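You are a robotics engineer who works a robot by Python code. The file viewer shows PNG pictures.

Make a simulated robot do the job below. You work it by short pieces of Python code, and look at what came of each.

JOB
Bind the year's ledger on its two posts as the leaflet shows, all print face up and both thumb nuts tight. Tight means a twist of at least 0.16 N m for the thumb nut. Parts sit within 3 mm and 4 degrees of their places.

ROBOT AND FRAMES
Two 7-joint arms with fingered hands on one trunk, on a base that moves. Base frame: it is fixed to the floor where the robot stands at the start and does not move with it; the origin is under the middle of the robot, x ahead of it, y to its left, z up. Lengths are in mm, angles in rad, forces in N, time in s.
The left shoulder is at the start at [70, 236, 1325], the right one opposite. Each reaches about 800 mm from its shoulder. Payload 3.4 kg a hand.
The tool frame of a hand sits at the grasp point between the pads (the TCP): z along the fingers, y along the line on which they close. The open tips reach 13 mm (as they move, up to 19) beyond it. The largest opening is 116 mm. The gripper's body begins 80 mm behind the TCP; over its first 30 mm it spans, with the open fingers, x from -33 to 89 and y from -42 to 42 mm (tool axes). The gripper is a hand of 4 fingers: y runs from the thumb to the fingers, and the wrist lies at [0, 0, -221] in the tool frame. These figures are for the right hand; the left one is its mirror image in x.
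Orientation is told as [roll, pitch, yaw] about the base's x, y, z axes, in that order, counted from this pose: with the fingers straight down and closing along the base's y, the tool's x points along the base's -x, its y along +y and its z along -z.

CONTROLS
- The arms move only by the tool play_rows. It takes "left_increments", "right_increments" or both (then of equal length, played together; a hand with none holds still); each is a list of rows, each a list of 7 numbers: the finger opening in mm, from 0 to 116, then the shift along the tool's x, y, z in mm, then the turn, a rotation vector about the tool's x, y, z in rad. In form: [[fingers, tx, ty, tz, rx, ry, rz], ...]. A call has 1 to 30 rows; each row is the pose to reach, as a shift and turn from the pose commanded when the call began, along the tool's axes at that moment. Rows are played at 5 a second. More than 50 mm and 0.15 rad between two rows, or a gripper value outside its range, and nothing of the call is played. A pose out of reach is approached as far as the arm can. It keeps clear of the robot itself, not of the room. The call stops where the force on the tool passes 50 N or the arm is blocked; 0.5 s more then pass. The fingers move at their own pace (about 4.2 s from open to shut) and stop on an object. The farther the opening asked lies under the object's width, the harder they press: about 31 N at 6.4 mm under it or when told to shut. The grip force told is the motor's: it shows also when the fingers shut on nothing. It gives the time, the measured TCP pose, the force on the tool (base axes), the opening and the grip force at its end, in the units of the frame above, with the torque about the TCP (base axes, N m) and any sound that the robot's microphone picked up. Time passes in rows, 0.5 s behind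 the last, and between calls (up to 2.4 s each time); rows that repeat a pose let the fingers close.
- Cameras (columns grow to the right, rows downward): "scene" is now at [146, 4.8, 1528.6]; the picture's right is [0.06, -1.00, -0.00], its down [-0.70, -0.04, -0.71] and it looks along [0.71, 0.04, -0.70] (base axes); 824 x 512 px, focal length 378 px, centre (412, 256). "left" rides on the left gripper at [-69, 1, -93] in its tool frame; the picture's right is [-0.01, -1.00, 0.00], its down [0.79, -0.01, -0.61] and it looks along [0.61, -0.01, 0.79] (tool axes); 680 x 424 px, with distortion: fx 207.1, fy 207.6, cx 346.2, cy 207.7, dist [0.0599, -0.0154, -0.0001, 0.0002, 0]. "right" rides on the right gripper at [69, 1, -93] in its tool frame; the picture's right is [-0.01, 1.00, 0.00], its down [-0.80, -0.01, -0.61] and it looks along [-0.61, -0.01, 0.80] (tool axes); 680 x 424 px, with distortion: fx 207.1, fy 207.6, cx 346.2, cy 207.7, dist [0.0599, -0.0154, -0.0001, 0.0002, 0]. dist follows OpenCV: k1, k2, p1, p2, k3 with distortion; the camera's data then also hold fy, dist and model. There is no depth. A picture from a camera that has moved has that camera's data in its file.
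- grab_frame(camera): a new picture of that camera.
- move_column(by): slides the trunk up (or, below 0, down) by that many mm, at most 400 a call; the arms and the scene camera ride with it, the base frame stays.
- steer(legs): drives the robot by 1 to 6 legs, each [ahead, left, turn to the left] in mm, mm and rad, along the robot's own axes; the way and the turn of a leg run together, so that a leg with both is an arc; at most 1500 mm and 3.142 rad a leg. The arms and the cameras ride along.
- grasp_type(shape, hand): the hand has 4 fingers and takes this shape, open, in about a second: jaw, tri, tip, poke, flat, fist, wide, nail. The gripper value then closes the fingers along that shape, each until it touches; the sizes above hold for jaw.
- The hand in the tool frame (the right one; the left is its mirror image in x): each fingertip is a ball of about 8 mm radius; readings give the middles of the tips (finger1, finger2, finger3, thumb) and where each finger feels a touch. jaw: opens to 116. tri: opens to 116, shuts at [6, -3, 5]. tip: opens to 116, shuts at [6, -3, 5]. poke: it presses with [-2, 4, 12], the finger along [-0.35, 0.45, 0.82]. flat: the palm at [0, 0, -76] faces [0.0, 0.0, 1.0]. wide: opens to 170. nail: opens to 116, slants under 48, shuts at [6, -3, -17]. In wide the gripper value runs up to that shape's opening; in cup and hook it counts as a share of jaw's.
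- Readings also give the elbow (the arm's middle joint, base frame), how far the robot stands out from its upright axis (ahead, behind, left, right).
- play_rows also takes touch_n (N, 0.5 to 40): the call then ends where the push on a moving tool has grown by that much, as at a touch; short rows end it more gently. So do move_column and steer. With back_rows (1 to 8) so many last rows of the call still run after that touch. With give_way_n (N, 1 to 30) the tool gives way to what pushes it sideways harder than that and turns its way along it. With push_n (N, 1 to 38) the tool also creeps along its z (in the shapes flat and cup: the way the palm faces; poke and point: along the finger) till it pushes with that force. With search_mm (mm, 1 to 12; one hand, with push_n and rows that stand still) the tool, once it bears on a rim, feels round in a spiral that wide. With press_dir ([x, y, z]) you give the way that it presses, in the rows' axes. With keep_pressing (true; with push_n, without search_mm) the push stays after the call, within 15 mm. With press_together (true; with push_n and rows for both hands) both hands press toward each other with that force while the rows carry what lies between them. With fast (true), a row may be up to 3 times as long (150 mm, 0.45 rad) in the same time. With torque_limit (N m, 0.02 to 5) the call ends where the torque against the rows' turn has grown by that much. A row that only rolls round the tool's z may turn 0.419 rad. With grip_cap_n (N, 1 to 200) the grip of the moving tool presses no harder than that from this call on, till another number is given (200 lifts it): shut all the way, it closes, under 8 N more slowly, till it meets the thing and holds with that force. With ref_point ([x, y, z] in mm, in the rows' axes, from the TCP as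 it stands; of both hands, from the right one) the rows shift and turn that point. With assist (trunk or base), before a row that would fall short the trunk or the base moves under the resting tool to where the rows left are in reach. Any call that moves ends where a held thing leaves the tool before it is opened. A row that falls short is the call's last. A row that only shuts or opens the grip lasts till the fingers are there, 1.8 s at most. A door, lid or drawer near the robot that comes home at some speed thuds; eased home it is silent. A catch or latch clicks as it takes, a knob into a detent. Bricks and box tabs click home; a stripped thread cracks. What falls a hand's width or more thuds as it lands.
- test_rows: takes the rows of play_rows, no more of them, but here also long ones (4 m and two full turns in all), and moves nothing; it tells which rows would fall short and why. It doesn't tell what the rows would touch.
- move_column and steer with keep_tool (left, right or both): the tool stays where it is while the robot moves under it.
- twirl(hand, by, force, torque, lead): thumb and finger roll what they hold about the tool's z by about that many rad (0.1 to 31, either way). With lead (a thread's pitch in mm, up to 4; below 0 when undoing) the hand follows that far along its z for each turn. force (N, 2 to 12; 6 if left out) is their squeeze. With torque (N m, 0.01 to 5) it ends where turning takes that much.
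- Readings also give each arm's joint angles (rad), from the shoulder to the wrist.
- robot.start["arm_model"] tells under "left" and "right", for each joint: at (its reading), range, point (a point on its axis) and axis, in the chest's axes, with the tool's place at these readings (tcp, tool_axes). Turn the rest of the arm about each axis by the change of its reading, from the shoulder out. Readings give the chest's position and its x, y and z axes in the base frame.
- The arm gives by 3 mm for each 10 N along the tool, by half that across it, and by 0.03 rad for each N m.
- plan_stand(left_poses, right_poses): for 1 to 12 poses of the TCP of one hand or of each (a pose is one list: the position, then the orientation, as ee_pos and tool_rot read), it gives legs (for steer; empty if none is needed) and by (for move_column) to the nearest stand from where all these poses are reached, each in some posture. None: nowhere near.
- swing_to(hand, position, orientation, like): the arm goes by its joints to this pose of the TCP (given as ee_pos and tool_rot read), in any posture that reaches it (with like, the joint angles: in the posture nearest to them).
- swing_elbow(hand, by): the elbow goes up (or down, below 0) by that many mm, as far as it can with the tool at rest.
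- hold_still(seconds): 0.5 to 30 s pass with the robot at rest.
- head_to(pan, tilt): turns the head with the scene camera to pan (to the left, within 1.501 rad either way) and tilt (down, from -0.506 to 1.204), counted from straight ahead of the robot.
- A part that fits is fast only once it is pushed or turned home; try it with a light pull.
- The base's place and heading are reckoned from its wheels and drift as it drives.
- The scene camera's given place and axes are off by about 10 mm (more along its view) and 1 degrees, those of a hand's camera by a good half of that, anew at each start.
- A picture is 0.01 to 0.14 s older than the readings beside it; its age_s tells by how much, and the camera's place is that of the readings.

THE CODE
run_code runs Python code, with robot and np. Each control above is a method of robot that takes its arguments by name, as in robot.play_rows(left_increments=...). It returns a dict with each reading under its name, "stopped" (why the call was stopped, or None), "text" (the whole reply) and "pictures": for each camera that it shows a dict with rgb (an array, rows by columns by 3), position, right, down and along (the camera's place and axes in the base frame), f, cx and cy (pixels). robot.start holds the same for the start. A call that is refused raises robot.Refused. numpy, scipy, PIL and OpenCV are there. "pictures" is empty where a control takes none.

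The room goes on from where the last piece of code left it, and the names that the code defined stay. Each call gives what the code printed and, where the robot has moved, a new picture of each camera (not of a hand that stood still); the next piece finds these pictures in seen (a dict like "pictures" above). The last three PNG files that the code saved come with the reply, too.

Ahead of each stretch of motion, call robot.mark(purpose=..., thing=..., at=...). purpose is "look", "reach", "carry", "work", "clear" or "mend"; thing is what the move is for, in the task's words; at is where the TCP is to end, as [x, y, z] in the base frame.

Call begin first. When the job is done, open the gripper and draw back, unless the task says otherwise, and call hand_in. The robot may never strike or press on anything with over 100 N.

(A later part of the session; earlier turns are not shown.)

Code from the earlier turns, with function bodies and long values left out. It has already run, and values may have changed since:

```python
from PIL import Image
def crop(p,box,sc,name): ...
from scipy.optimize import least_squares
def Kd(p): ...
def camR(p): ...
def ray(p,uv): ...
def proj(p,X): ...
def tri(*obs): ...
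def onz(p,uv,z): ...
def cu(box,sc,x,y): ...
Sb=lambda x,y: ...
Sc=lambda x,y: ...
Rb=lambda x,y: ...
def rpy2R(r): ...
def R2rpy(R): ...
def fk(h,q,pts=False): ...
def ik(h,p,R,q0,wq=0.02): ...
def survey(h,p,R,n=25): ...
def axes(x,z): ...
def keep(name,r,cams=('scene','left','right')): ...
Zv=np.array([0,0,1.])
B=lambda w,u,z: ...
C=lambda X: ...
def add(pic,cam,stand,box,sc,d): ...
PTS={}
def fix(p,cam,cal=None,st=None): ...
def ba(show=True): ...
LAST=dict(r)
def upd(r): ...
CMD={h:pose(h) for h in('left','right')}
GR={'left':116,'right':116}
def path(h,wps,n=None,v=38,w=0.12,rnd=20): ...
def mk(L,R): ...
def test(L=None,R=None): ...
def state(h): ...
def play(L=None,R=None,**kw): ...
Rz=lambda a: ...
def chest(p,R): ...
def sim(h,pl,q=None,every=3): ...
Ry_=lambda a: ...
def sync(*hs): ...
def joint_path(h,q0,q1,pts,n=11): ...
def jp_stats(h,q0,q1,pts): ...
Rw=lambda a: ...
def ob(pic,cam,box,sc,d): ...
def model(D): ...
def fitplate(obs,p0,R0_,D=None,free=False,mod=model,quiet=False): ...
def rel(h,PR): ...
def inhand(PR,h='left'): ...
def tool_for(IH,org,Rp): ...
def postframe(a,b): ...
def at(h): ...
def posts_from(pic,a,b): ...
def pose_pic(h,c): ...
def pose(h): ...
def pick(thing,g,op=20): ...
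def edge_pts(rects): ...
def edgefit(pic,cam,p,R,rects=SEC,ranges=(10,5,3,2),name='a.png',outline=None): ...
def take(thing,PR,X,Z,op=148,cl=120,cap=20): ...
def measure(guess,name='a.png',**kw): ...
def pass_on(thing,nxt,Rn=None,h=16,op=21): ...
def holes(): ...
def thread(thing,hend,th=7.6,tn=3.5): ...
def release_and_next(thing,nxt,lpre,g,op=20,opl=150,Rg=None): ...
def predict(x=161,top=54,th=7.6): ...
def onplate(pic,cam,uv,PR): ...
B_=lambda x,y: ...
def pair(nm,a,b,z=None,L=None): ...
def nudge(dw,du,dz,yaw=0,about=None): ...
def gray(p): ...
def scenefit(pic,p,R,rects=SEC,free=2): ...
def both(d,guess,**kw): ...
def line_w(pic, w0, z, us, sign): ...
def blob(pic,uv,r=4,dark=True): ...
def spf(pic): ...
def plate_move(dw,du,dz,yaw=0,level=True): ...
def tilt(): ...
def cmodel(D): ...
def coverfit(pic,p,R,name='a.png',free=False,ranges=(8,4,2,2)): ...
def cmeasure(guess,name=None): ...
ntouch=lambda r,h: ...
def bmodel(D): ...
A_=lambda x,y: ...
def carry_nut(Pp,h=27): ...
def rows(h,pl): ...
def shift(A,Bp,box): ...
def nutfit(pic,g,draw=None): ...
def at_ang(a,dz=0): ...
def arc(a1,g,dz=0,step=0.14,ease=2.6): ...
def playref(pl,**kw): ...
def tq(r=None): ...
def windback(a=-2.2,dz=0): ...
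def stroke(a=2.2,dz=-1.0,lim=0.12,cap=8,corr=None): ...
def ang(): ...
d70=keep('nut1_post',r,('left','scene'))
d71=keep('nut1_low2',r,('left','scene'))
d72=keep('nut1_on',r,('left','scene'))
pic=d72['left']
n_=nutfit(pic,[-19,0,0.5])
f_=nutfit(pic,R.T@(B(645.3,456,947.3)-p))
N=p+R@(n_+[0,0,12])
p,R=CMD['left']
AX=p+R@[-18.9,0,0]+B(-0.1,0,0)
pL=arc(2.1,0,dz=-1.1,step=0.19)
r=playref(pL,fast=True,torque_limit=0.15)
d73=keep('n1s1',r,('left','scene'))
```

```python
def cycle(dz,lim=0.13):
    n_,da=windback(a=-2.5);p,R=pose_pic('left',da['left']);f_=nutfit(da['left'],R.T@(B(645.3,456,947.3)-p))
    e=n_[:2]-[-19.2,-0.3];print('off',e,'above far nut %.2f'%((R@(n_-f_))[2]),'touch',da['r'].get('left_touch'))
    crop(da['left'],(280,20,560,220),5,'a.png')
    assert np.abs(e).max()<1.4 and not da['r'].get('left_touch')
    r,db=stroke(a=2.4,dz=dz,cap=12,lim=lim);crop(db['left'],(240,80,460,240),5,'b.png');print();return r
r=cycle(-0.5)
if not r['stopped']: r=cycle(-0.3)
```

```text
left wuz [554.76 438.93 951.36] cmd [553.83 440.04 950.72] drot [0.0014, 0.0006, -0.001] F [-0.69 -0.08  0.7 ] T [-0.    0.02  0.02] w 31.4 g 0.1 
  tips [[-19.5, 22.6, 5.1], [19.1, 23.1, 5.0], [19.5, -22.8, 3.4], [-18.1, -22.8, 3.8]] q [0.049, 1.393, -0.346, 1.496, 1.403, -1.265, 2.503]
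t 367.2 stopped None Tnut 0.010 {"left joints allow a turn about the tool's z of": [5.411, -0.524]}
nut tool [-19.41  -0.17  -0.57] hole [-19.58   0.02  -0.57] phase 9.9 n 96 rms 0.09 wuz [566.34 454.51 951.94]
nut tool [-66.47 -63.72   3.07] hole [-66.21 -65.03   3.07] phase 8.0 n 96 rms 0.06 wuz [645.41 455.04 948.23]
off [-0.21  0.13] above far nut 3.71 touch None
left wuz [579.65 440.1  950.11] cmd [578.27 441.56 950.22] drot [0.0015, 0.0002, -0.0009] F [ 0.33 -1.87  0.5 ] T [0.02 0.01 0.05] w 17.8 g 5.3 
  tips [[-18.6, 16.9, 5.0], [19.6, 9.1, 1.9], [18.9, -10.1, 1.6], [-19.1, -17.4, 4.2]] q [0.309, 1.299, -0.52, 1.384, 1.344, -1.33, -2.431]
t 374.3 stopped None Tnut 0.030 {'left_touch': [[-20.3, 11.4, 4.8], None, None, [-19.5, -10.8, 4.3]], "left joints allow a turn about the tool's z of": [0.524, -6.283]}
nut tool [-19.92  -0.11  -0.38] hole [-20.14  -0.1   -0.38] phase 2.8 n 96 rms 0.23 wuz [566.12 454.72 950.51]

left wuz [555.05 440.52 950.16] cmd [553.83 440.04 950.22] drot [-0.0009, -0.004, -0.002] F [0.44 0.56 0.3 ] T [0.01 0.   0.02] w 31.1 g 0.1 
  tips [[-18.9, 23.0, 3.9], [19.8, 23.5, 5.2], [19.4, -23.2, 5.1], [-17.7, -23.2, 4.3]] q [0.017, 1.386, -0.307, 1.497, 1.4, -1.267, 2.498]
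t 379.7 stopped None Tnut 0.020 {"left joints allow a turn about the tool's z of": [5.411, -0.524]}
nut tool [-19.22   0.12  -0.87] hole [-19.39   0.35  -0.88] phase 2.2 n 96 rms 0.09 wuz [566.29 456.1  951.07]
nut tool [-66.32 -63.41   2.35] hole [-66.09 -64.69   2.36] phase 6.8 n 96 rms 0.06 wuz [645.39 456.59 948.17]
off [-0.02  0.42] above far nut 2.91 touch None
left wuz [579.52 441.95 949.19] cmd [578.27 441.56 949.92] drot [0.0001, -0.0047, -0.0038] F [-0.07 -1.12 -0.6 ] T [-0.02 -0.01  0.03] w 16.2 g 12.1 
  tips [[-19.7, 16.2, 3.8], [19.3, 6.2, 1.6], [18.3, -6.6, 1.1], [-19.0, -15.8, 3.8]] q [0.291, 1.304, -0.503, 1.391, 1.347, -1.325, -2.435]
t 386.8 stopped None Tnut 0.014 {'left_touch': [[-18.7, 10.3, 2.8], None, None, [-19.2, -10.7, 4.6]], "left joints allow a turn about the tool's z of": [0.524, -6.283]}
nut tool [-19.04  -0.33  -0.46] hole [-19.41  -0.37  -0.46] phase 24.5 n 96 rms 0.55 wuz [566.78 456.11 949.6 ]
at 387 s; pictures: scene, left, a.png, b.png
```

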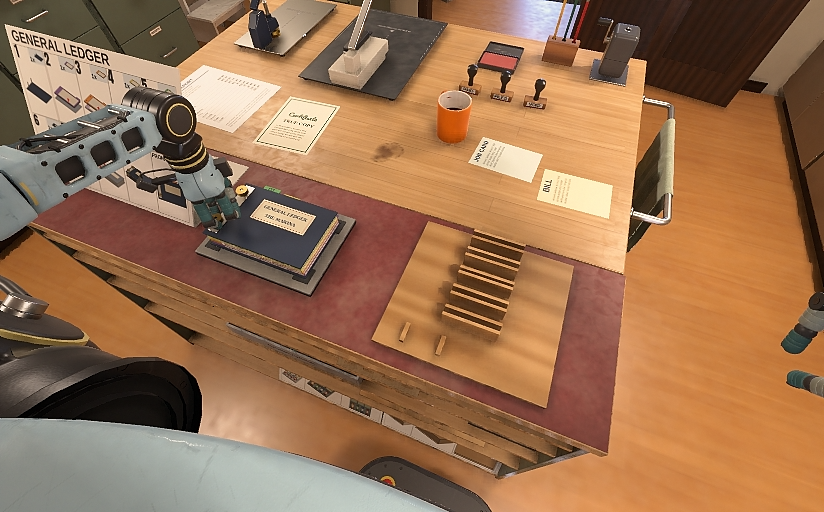

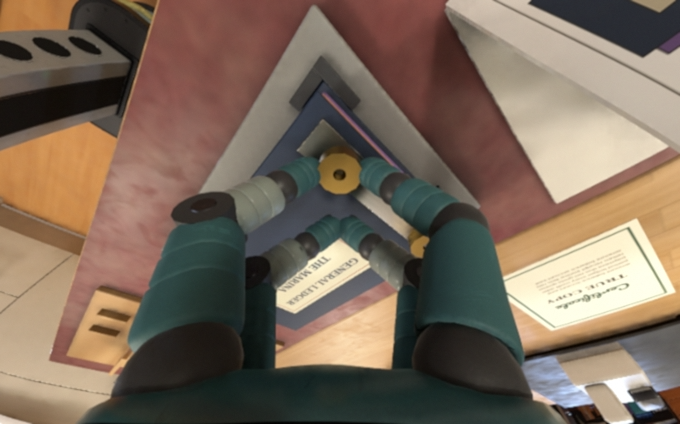

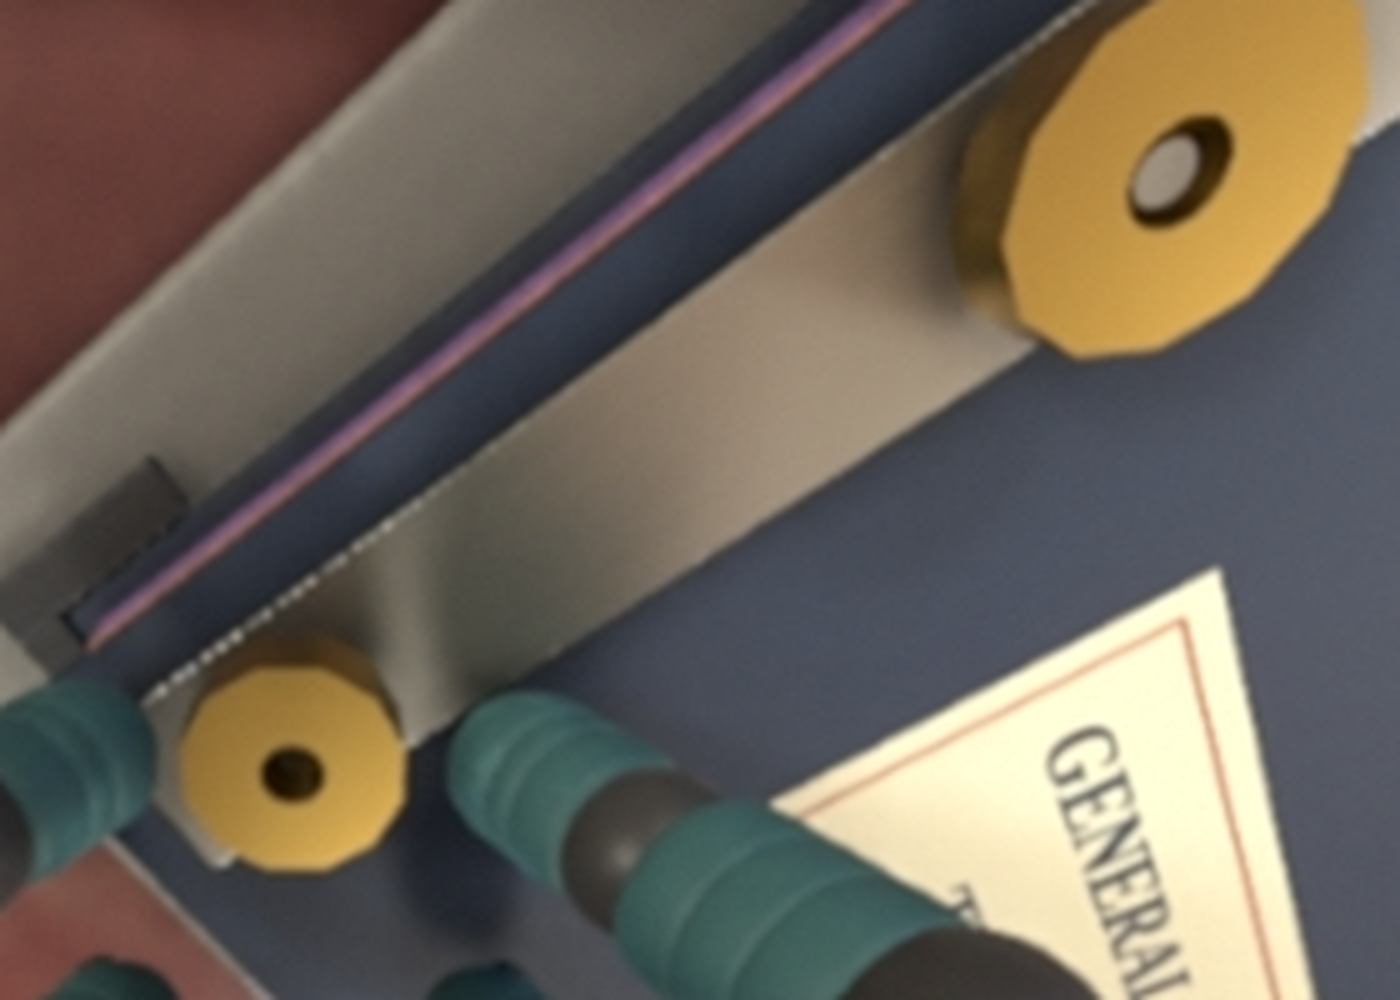

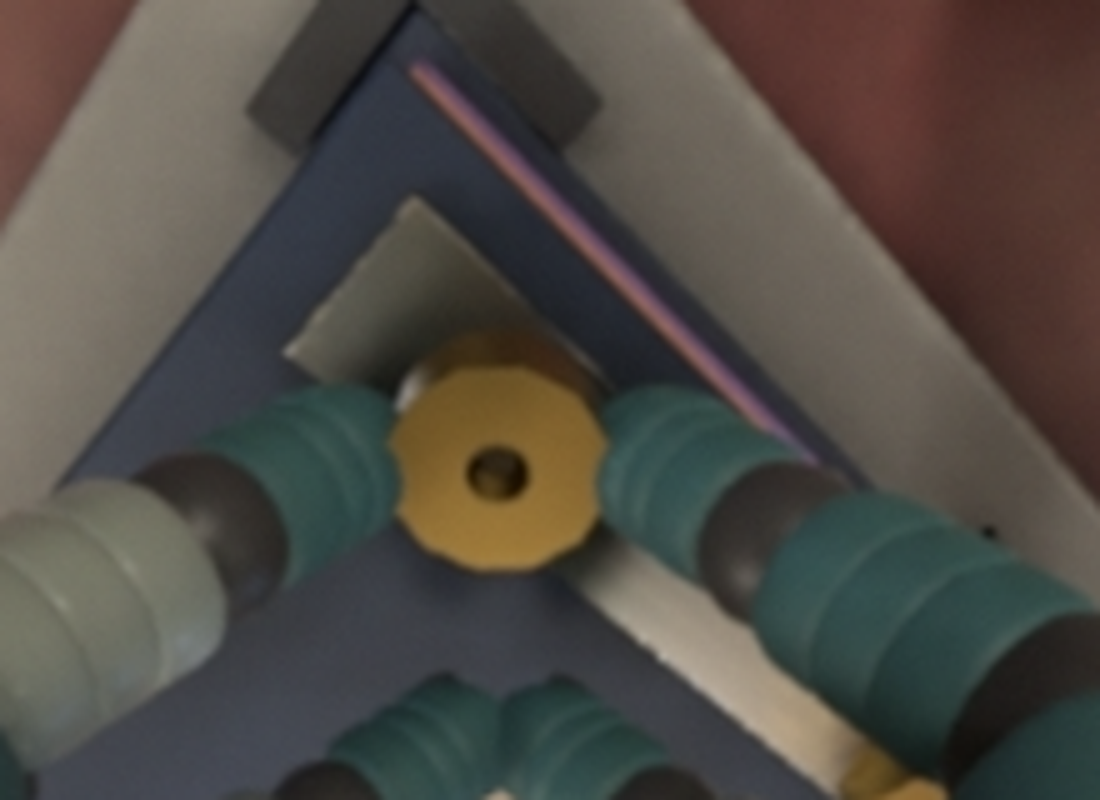

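```python
r=cycle(-0.1)
if not r['stopped']: r=cycle(0.0)
```

```text
left wuz [555.45 439.52 950.02] cmd [553.83 440.04 949.92] drot [0.0039, -0.0039, -0.0024] F [-0.16 -0.32  0.2 ] T [ 0.01  0.   -0.02] w 31.6 g 0.0 
  tips [[-18.5, 23.1, 4.1], [18.6, 22.7, 3.3], [18.9, -23.6, 3.8], [-18.8, -23.9, 4.0]] q [0.042, 1.398, -0.349, 1.499, 1.407, -1.251, 2.505]
t 392.2 stopped None Tnut -0.019 {"left joints allow a turn about the tool's z of": [5.411, -0.524]}
nut tool [-19.13   0.3   -0.47] hole [-19.15   0.52  -0.47] phase 24.4 n 96 rms 0.10 wuz [566.51 455.13 950.6 ]
nut tool [-66.17 -63.34   2.17] hole [-65.89 -64.62   2.17] phase 6.7 n 96 rms 0.06 wuz [645.65 455.5  948.23]
off [0.07 0.6 ] above far nut 2.37 touch None
left wuz [579.23 440.83 949.12] cmd [578.27 441.56 949.82] drot [-0.004, -0.0048, -0.0061] F [-1.78  0.59  0.4 ] T [-0.03 -0.03  0.08] w 18.8 g 11.7 
  tips [[-19.4, 15.7, 4.4], [19.2, 6.4, -0.2], [19.3, -5.7, 0.2], [-18.4, -15.8, 4.0]] q [0.298, 1.304, -0.515, 1.389, 1.353, -1.321, -2.438]
t 399.3 stopped None Tnut 0.063 {'left_touch': [[-17.3, 11.6, 4.4], None, None, [-19.0, -11.2, 3.9]], "left joints allow a turn about the tool's z of": [0.524, -6.283]}
nut tool [-19.38  -0.42  -0.59] hole [-19.49  -0.45  -0.59] phase 19.8 n 96 rms 0.64 wuz [566.36 455.33 949.6 ]

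left wuz [554.86 440.36 949.31] cmd [553.83 440.04 949.82] drot [0.0033, -0.0048, -0.0036] F [-0.21  0.08 -0.2 ] T [-0.01 -0.02  0.04] w 31.0 g 0.0 
  tips [[-19.0, 23.1, 4.3], [19.0, 22.7, 3.8], [19.7, -22.3, 3.4], [-18.0, -23.1, 4.2]] q [0.045, 1.398, -0.347, 1.497, 1.408, -1.255, 2.501]
t 405.0 stopped None Tnut 0.036 {"left joints allow a turn about the tool's z of": [5.411, -0.524]}
nut tool [-18.56  -0.08   0.73] hole [-18.18   0.2    0.72] phase 19.7 n 96 rms 0.09 wuz [565.91 455.27 948.69]
nut tool [-65.75 -63.56   2.43] hole [-65.58 -64.87   2.43] phase 7.8 n 96 rms 0.06 wuz [645.02 455.75 947.33]
off [0.64 0.22] above far nut 1.36 touch None
left wuz [579.23 441.14 949.47] cmd [578.27 441.56 949.82] drot [0.0032, -0.0036, -0.0054] F [ 0.22  2.34 -0.5 ] T [-0.01  0.06  0.01] w 16.9 g 11.8 
  tips [[-19.2, 17.4, 3.8], [18.8, 6.0, 0.8], [18.3, -6.4, 1.3], [-19.5, -15.9, 4.0]] q [0.3, 1.306, -0.517, 1.393, 1.347, -1.325, -2.429]
t 412.1 stopped None Tnut 0.044 {'left_touch': [[-18.0, 10.5, 4.1], None, None, [-19.1, -10.5, 4.0]], "left joints allow a turn about the tool's z of": [0.524, -6.283]}
nut tool [-18.75  -0.42   0.57] hole [-18.49  -0.34   0.57] phase 14.0 n 96 rms 0.76 wuz [566.79 455.16 948.91]
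at 412 s; pictures: scene, a.png, b.png
```

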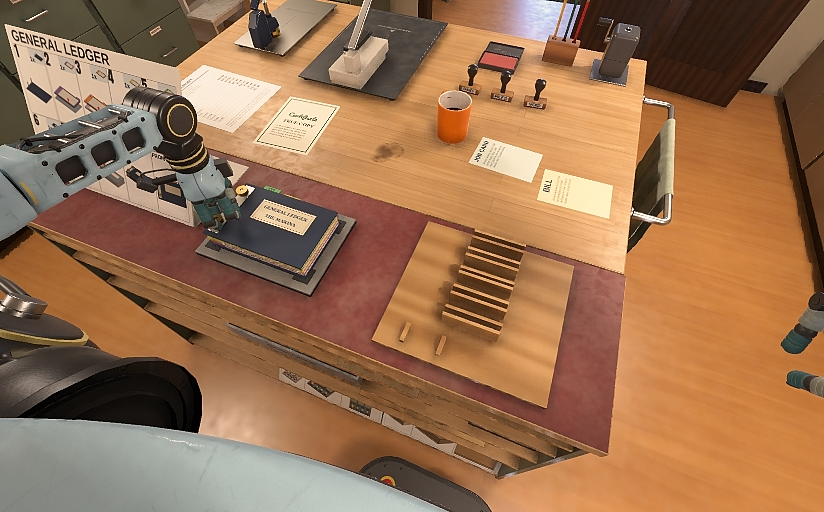

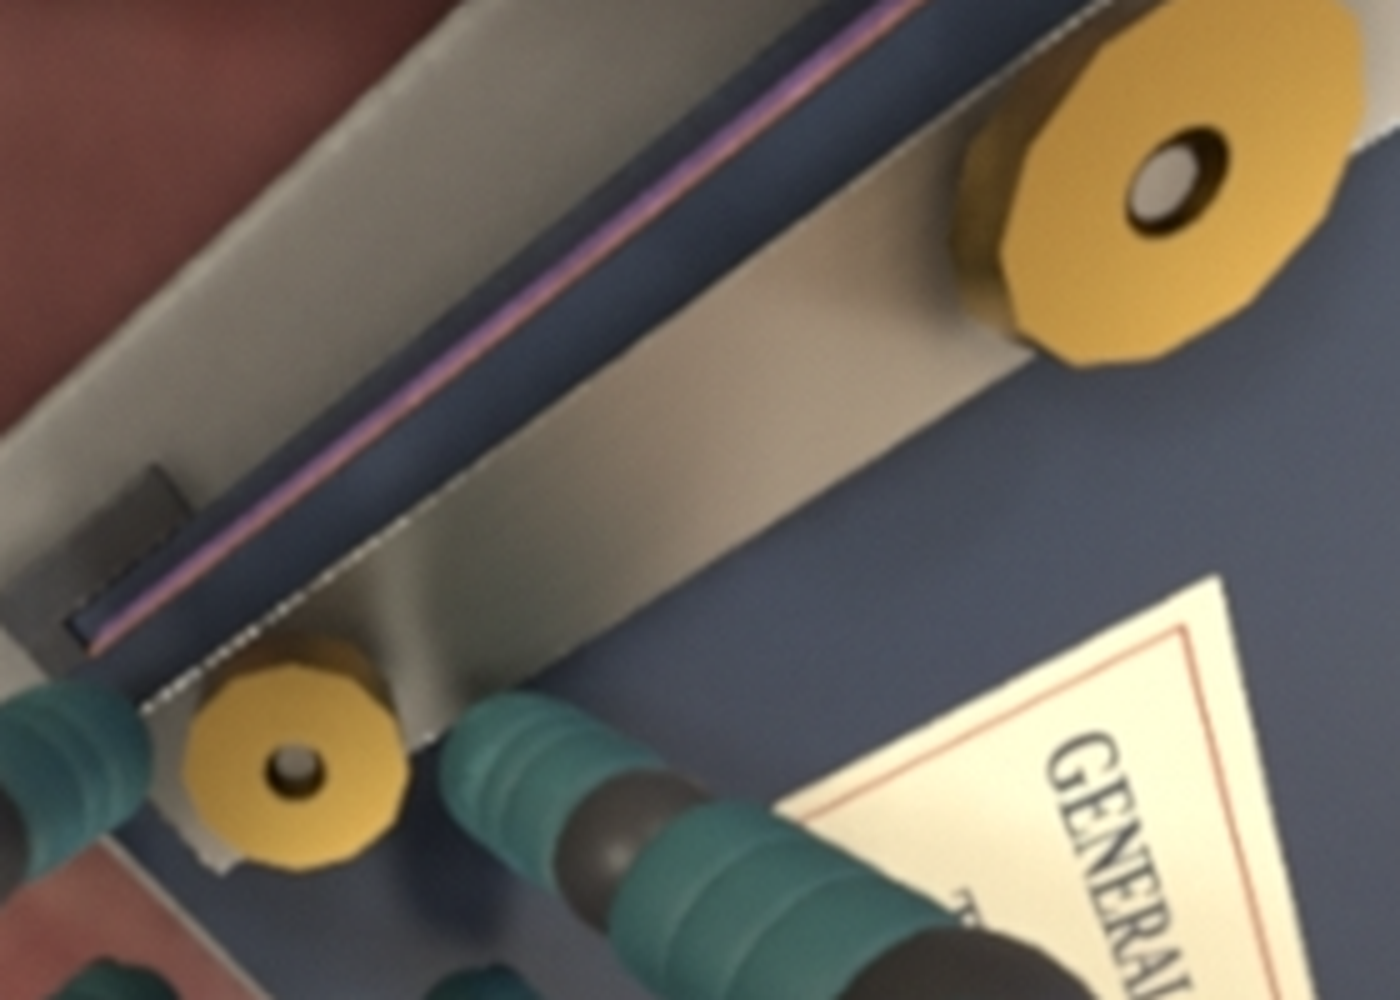

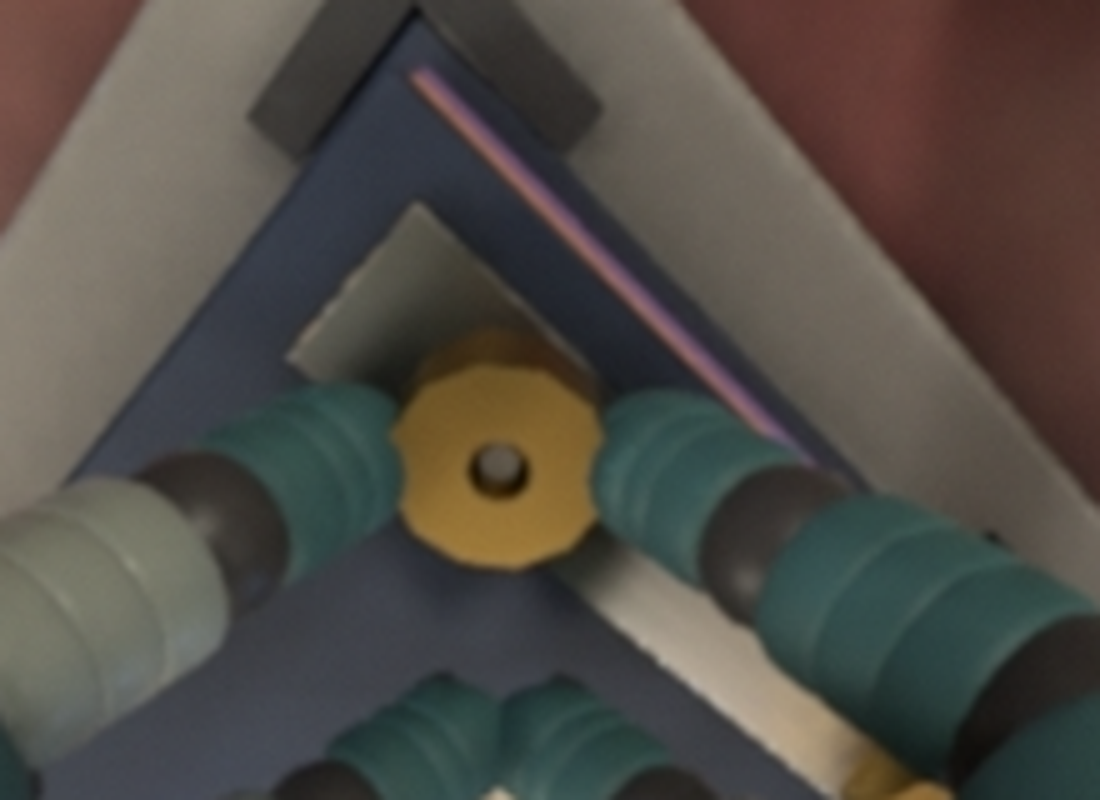

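```python
n_,d74=windback(a=-2.7);p,R=pose_pic('left',d74['left']);f_=nutfit(d74['left'],R.T@(B(645.3,456,947.3)-p))
e=n_[:2]-[-19.2,-0.3];print('off',e,'above far nut %.2f'%((R@(n_-f_))[2]));assert np.abs(e).max()<1.2 and not d74['r'].get('left_touch')
pL=[(*CMD['left'],6)]+arc(1.0,6,step=0.14);print(len(pL))
robot.mark(purpose='work',thing='thumb nut',at=pL[-1][0].tolist())
r=playref(pL,torque_limit=0.22,grip_cap_n=26)
d75=keep('n1s6',r,('left','scene'));nutfit(d75['left'],[-19,0,1])
crop(d75['left'],(240,80,460,240),5,'a.png')
```

```text
left wuz [558.05 437.65 950.64] cmd [557.13 438.1  949.82] drot [0.0014, -0.0022, -0.006] F [ 0.6   0.07 -0.4 ] T [-0.04 -0.    0.  ] w 29.6 g 0.0 
  tips [[-18.7, 22.6, 4.6], [18.6, 23.1, 5.7], [18.8, -23.4, 4.3], [-19.5, -22.9, 5.0]] q [0.037, 1.358, -0.298, 1.489, 1.372, -1.295, 2.693]
t 417.7 stopped None Tnut 0.010 {"left joints allow a turn about the tool's z of": [5.585, -0.349]}
nut tool [-18.56  -0.13   1.52] hole [-18.16   0.06   1.52] phase 16.1 n 96 rms 0.11 wuz [566.   454.42 949.16]
nut tool [-52.21 -71.61   2.38] hole [-52.04 -72.68   2.38] phase 6.7 n 96 rms 0.08 wuz [645.01 454.77 948.46]
off [0.64 0.17] above far nut 0.70
30
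left wuz [581.38 466.26 949.22] cmd [581.16 466.12 949.82] drot [0.004, -0.0015, 0.0] F [-2.34  0.22  0.  ] T [-0.02 -0.04  0.21] w 16.5 g 26.6 
  tips [[-19.1, 16.3, 3.8], [19.6, 3.9, 0.4], [19.4, -4.7, -0.5], [-20.1, -15.9, 4.2]] q [0.311, 1.244, -0.44, 1.278, 1.297, -1.374, -1.127]
t 424.8 stopped None Tnut 0.238 {'left_touch': [[-18.3, 11.1, 3.8], None, None, [-19.5, -12.7, 3.8]], "left joints allow a turn about the tool's z of": [1.745, -4.189]}
nut tool [-18.64  -0.46   1.86] hole [-18.12  -0.36   1.86] phase 22.2 n 84 rms 0.89 wuz [565.56 456.4  947.3 ]
at 425 s; pictures: scene, left, a.png
```

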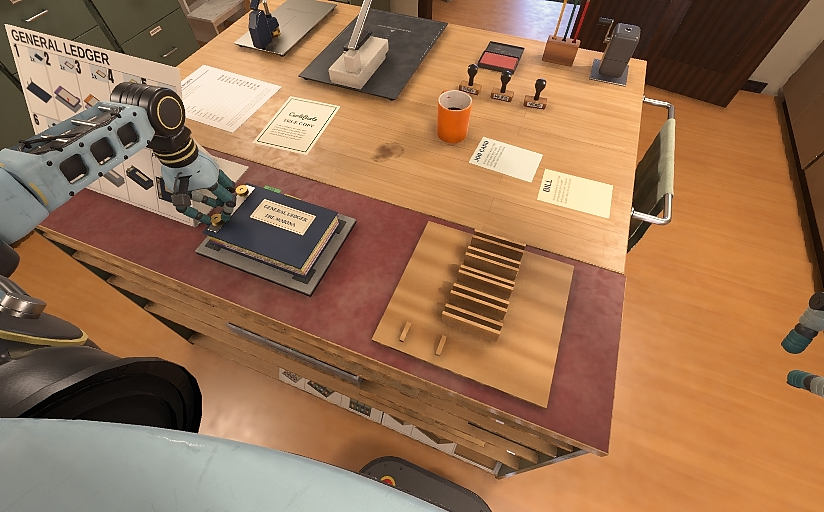

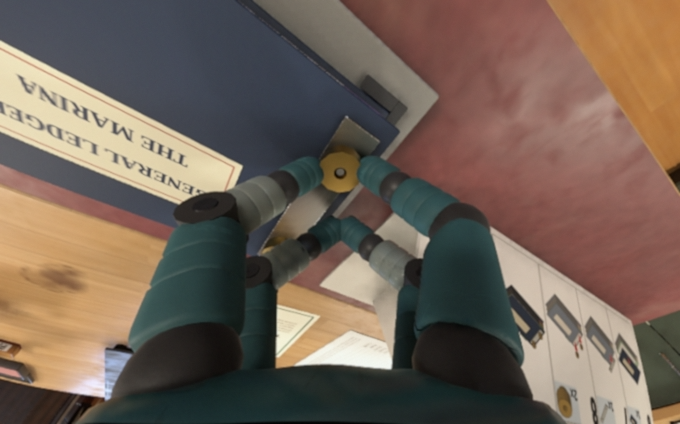

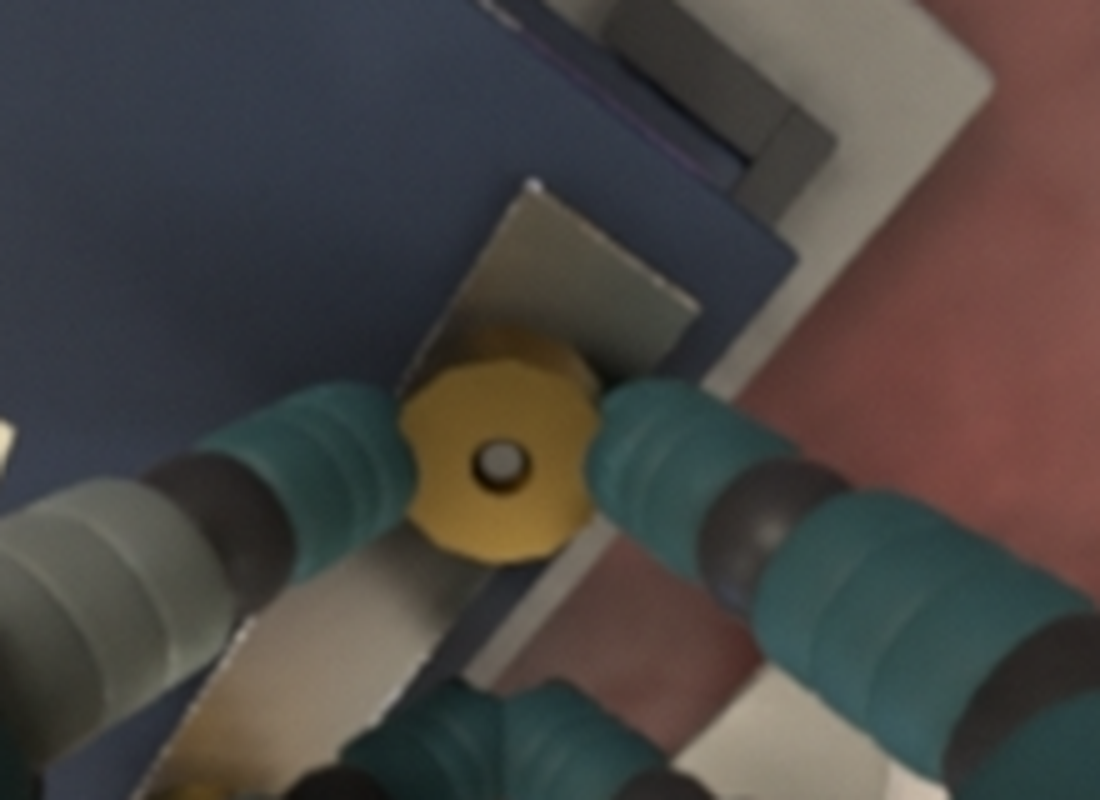

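```python
a0=ang();pL=[(*at_ang(a0+d),6) for d in(0.04,0.09,0.13,0.16)]
robot.mark(purpose='work',thing='thumb nut',at=pL[-1][0].tolist())
r=playref(pL,torque_limit=0.14,grip_cap_n=30)
d76=keep('n1s7',r,('left','scene'));n_=nutfit(d76['left'],[-19,0,1])
crop(d76['left'],(240,80,460,240),5,'a.png')
```

```text
left wuz [583.27 462.41 948.  ] cmd [582.64 463.43 949.82] drot [0.0026, -0.0037, 0.0042] F [-2.05  1.16  0.5 ] T [ 0.   -0.04  0.22] w 16.7 g 30.1 
  tips [[-19.1, 16.3, 3.8], [19.6, 3.9, 0.4], [19.4, -4.7, -0.5], [-18.7, -15.8, 4.1]] q [0.318, 1.244, -0.449, 1.285, 1.297, -1.374, -1.276]
t 426.3 stopped None Tnut 0.257 {'left_touch': [[-19.0, 10.7, 3.9], None, None, [-17.6, -12.5, 3.4]], "left joints allow a turn about the tool's z of": [1.745, -4.363]}
nut tool [-18.15  -0.45   2.1 ] hole [-17.54  -0.88   2.11] phase 12.6 n 77 rms 0.88 wuz [566.56 455.31 945.82]
at 426 s; pictures: scene, left, a.png
```

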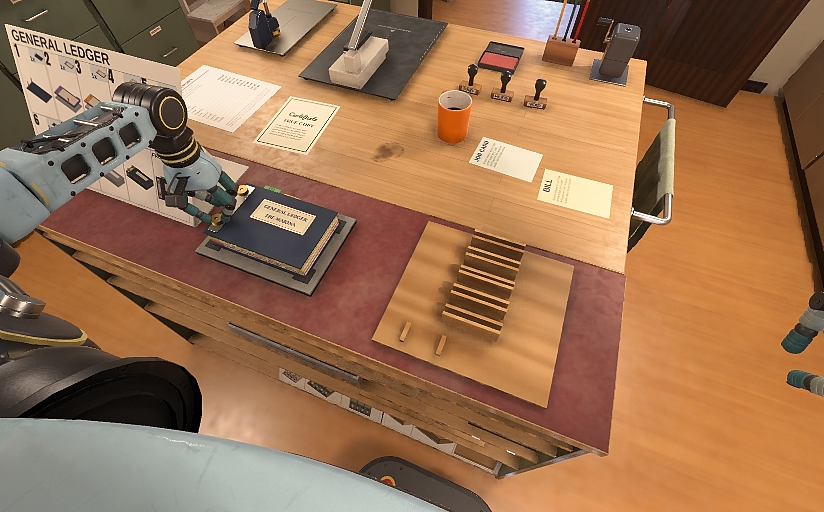

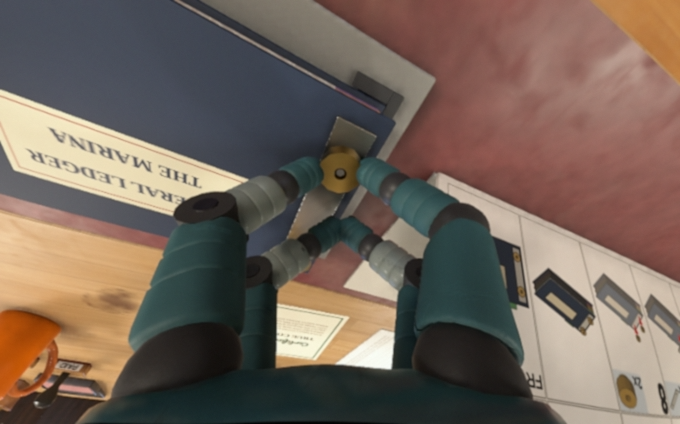

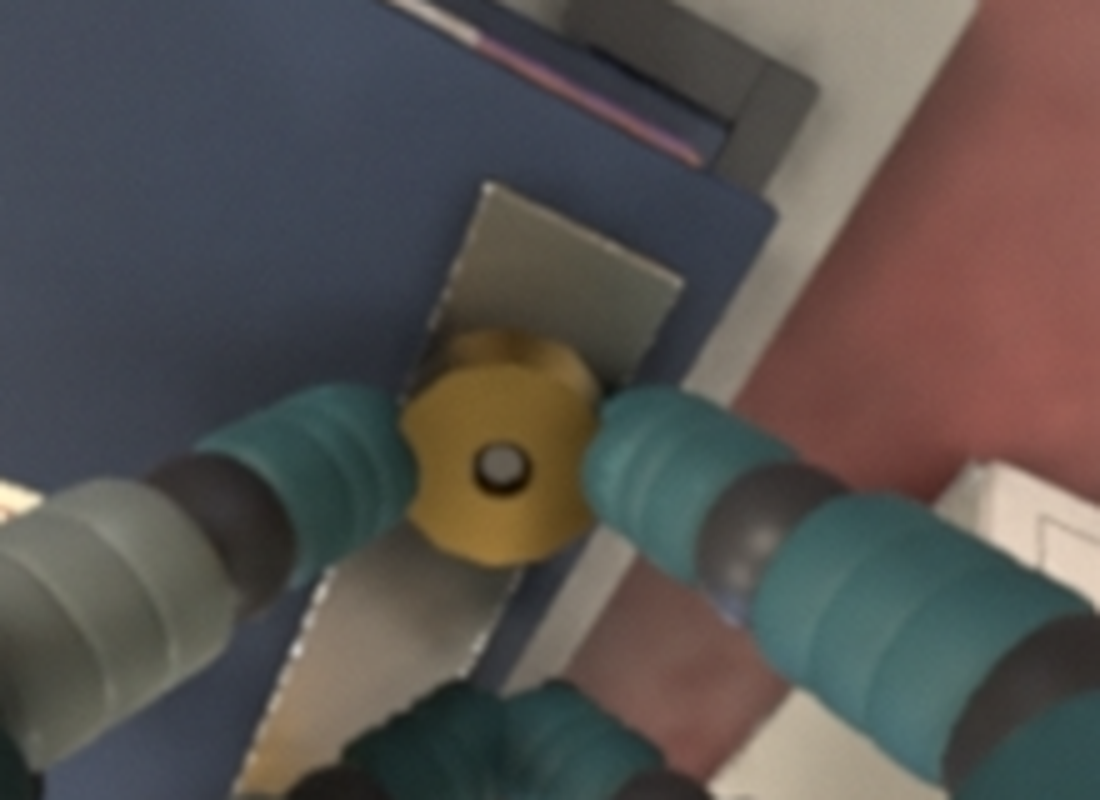

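```python
sync('left','right');p,R=CMD['left']
pL=[(p,R,31)];GR['left']=31
pL+=path('left',[(p+Zv*45,R,40),(B(490,450,1050),R,80)],v=20,rnd=12)
gs=np.linspace(24,80,len(pL));pR=[(*CMD['right'],float(g)) for g in gs]
t=robot.test_rows(**mk(pL,pR))['text'];print(len(pL),t);assert 'short' not in t
robot.mark(purpose='clear',thing='thumb nut',at=pL[-1][0].tolist())
r=play(L=pL,R=pR)
d77=keep('final',r)
crop(d77['scene'],(180,160,370,305),7,'a.png');crop(d77['scene'],(0,20,210,230),6,'b.png')
```

```text
11 every row is in reach
left fingertips at the last pose, as now bent (base frame): [[527.0, 369.0, 1048.0], [560.0, 391.0, 1052.0], [557.0, 400.0, 1052.0], [518.0, 399.0, 1048.0]]
right fingertips at the last pose, as now bent (base frame): [[463.0, -454.0, 1148.0], [467.0, -416.0, 1148.0], [501.0, -420.0, 1148.0], [497.0, -458.0, 1148.0]]
left wuz [ 491.08  451.02 1053.16] cmd [ 490.  450. 1050.] drot [0.0002, 0.0006, -0.0074] F [-0.4  -0.05  0.5 ] T [ 0.06 -0.    0.  ] w 80.0 g 0.1 
  tips [[-18.8, 48.1, 3.3], [19.3, 48.5, 5.7], [19.0, -47.9, 4.9], [-16.9, -47.9, 5.8]] q [0.251, 2.019, -0.794, 1.803, 1.936, -1.005, -1.253]
right wuz [ 531.61 -375.86 1152.01] cmd [ 531.21 -375.45 1151.72] drot [0.0016, 0.0025, -0.0012] F [ 0.02 -0.2   0.2 ] T [ 0.   -0.02 -0.01] w 77.4 g 0.1 
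  tips [[18.4, 48.1, 5.3], [-18.8, 48.5, 3.9], [-19.1, -47.6, 5.2], [18.9, -47.8, 4.0]] q [2.025, 1.34, -1.881, 2.239, -1.412, 1.609, 0.874]
t 429.7 stopped None {"left joints allow a turn about the tool's z of": [1.745, -4.712], "right joints allow a turn about the tool's z of": [2.094, -3.84]}
at 430 s; pictures: scene, right, left, a.png, b.png
```

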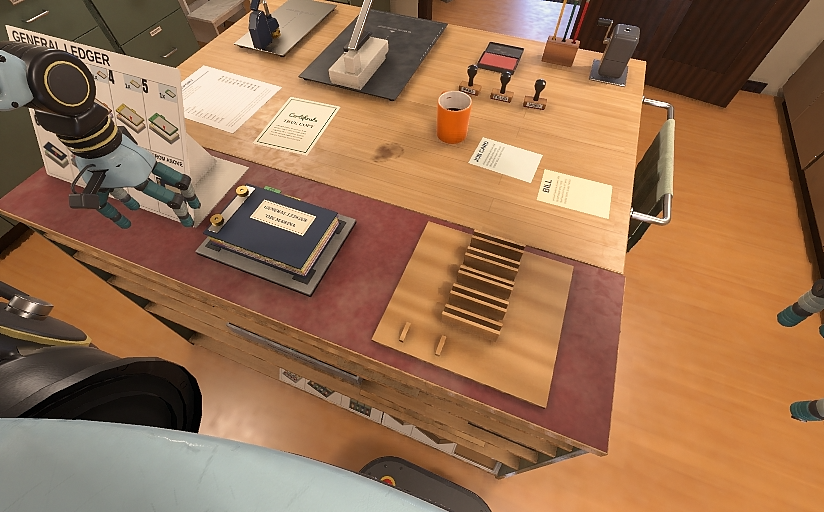

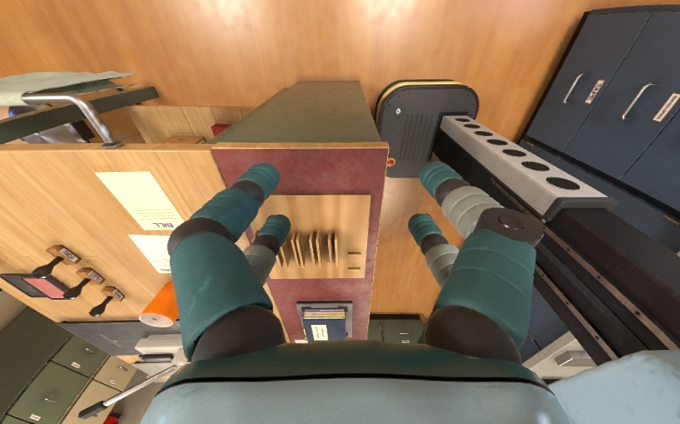

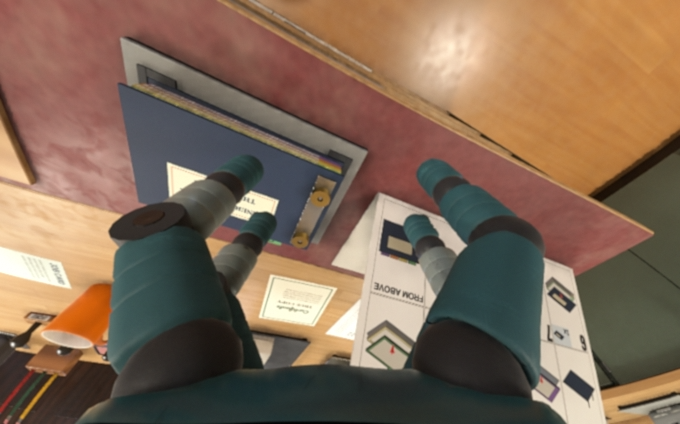

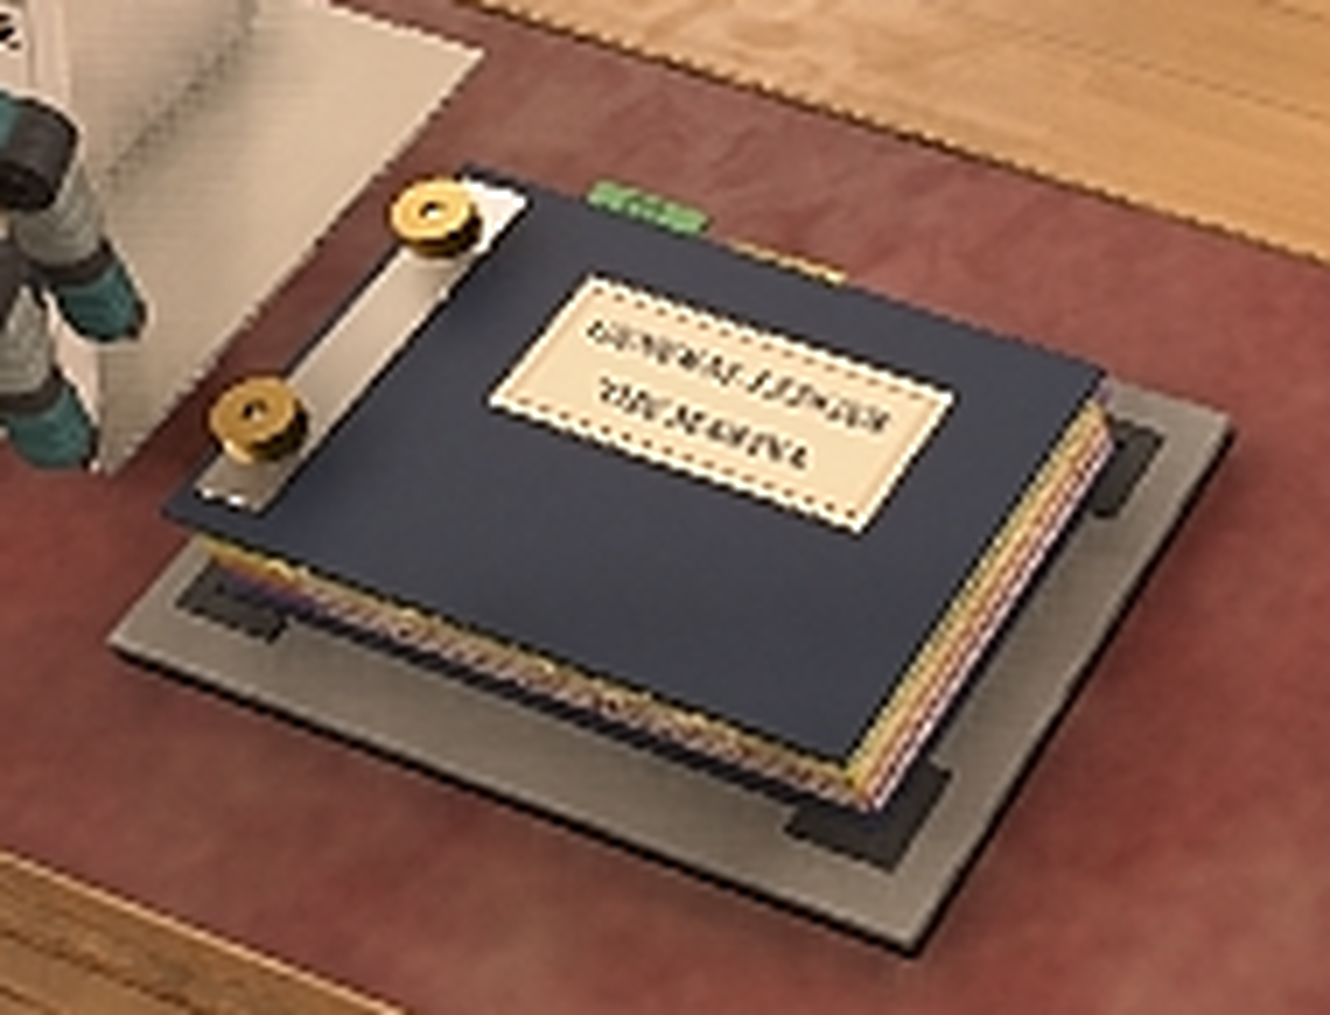

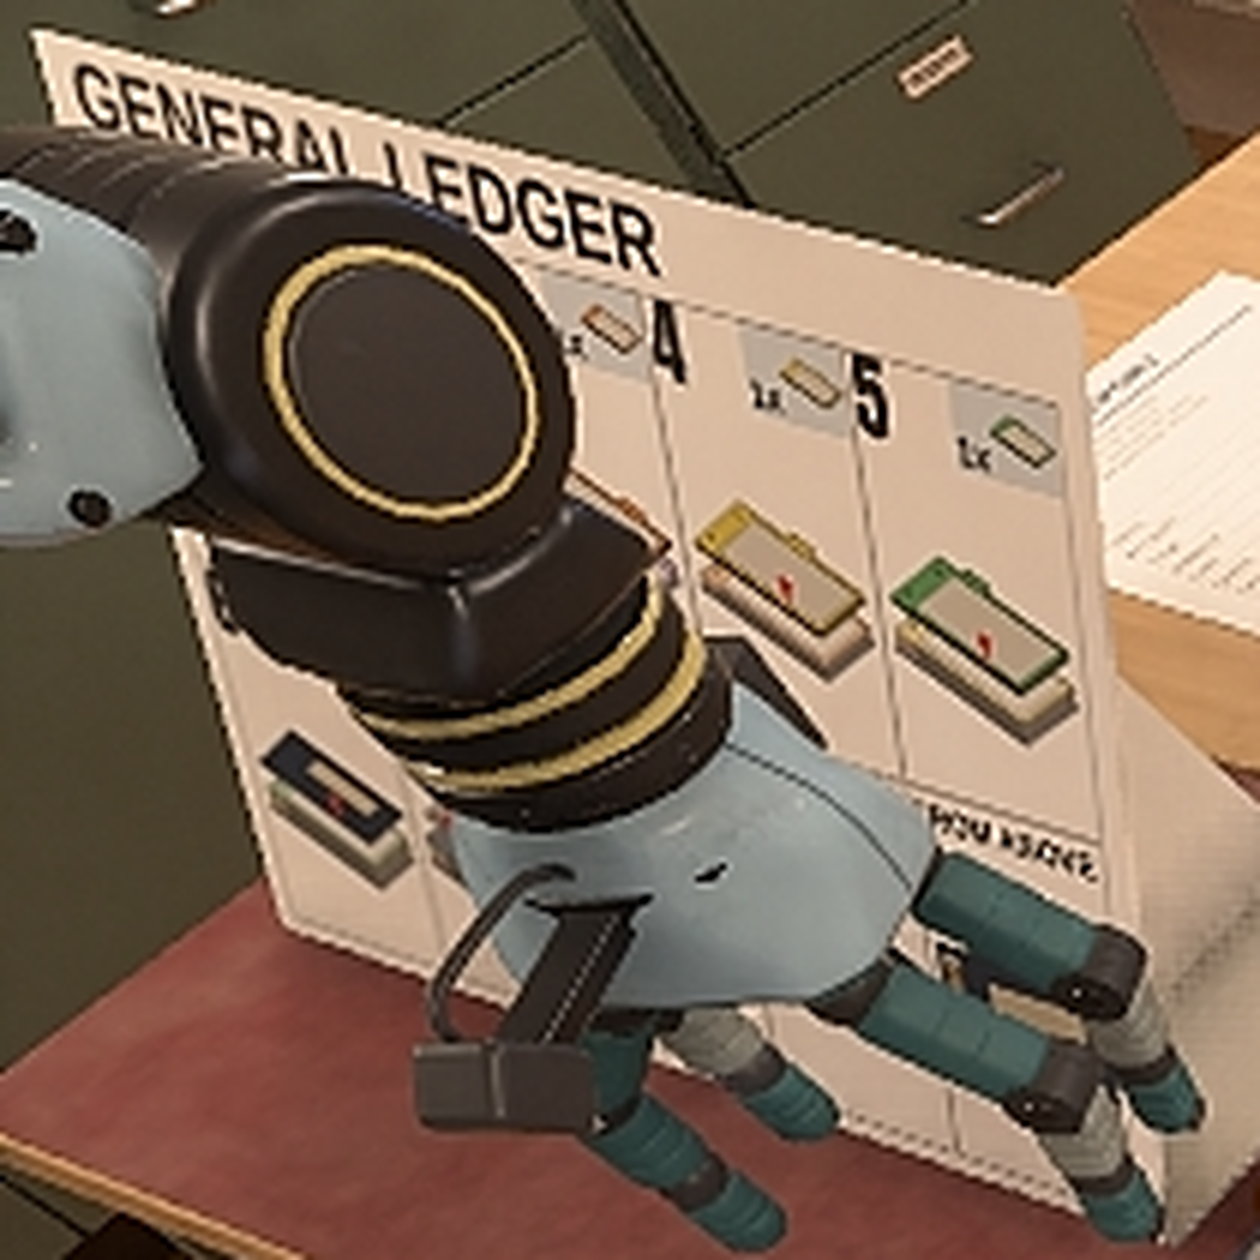

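```python
ps=fix(d77['scene'],'scene');bx=(180,160)
for k,v,z in(('cFL',(161,515),931.3),('cFR',(848,762),931.3),('cBR',(1108,371),931.3),('jFL',(106,639),892),('jFR',(913,950),892),('jBR',(1232,412),892)):
    print(k,C(onz(ps,cu(bx,7,*v),z)-PTS[k])[:2])
pf=fix(d77['left'],'left')
for nm,a,b in(('near',(256,411),(319.5,199.5)),('far',(433,211),(300,241.5))):
    X,e=tri((ps,cu(bx,7,*a)),(pf,b));print(nm,C(X),round(e,2))
im=Image.fromarray(d77['left']['rgb']).crop((100,25,390,265)).resize((1305,1080),Image.LANCZOS).rotate(180);im.save('a.png')
im=Image.fromarray(d77['right']['rgb']).crop((285,292,365,345)).resize((1200,795),Image.LANCZOS).rotate(180);im.save('b.png')
```

```text
cFL [ 8.68 -8.88]
cFR [8.65 7.21]
cBR [-7.77  5.69]
jFL [0.91 0.17]
jFR [-1.72 -3.12]
jBR [ 2.23 -0.97]
near [566.98 456.02 946.84] 0.41
far [646.74 457.09 945.59] 0.1
at 430 s; pictures: a.png, b.png
```

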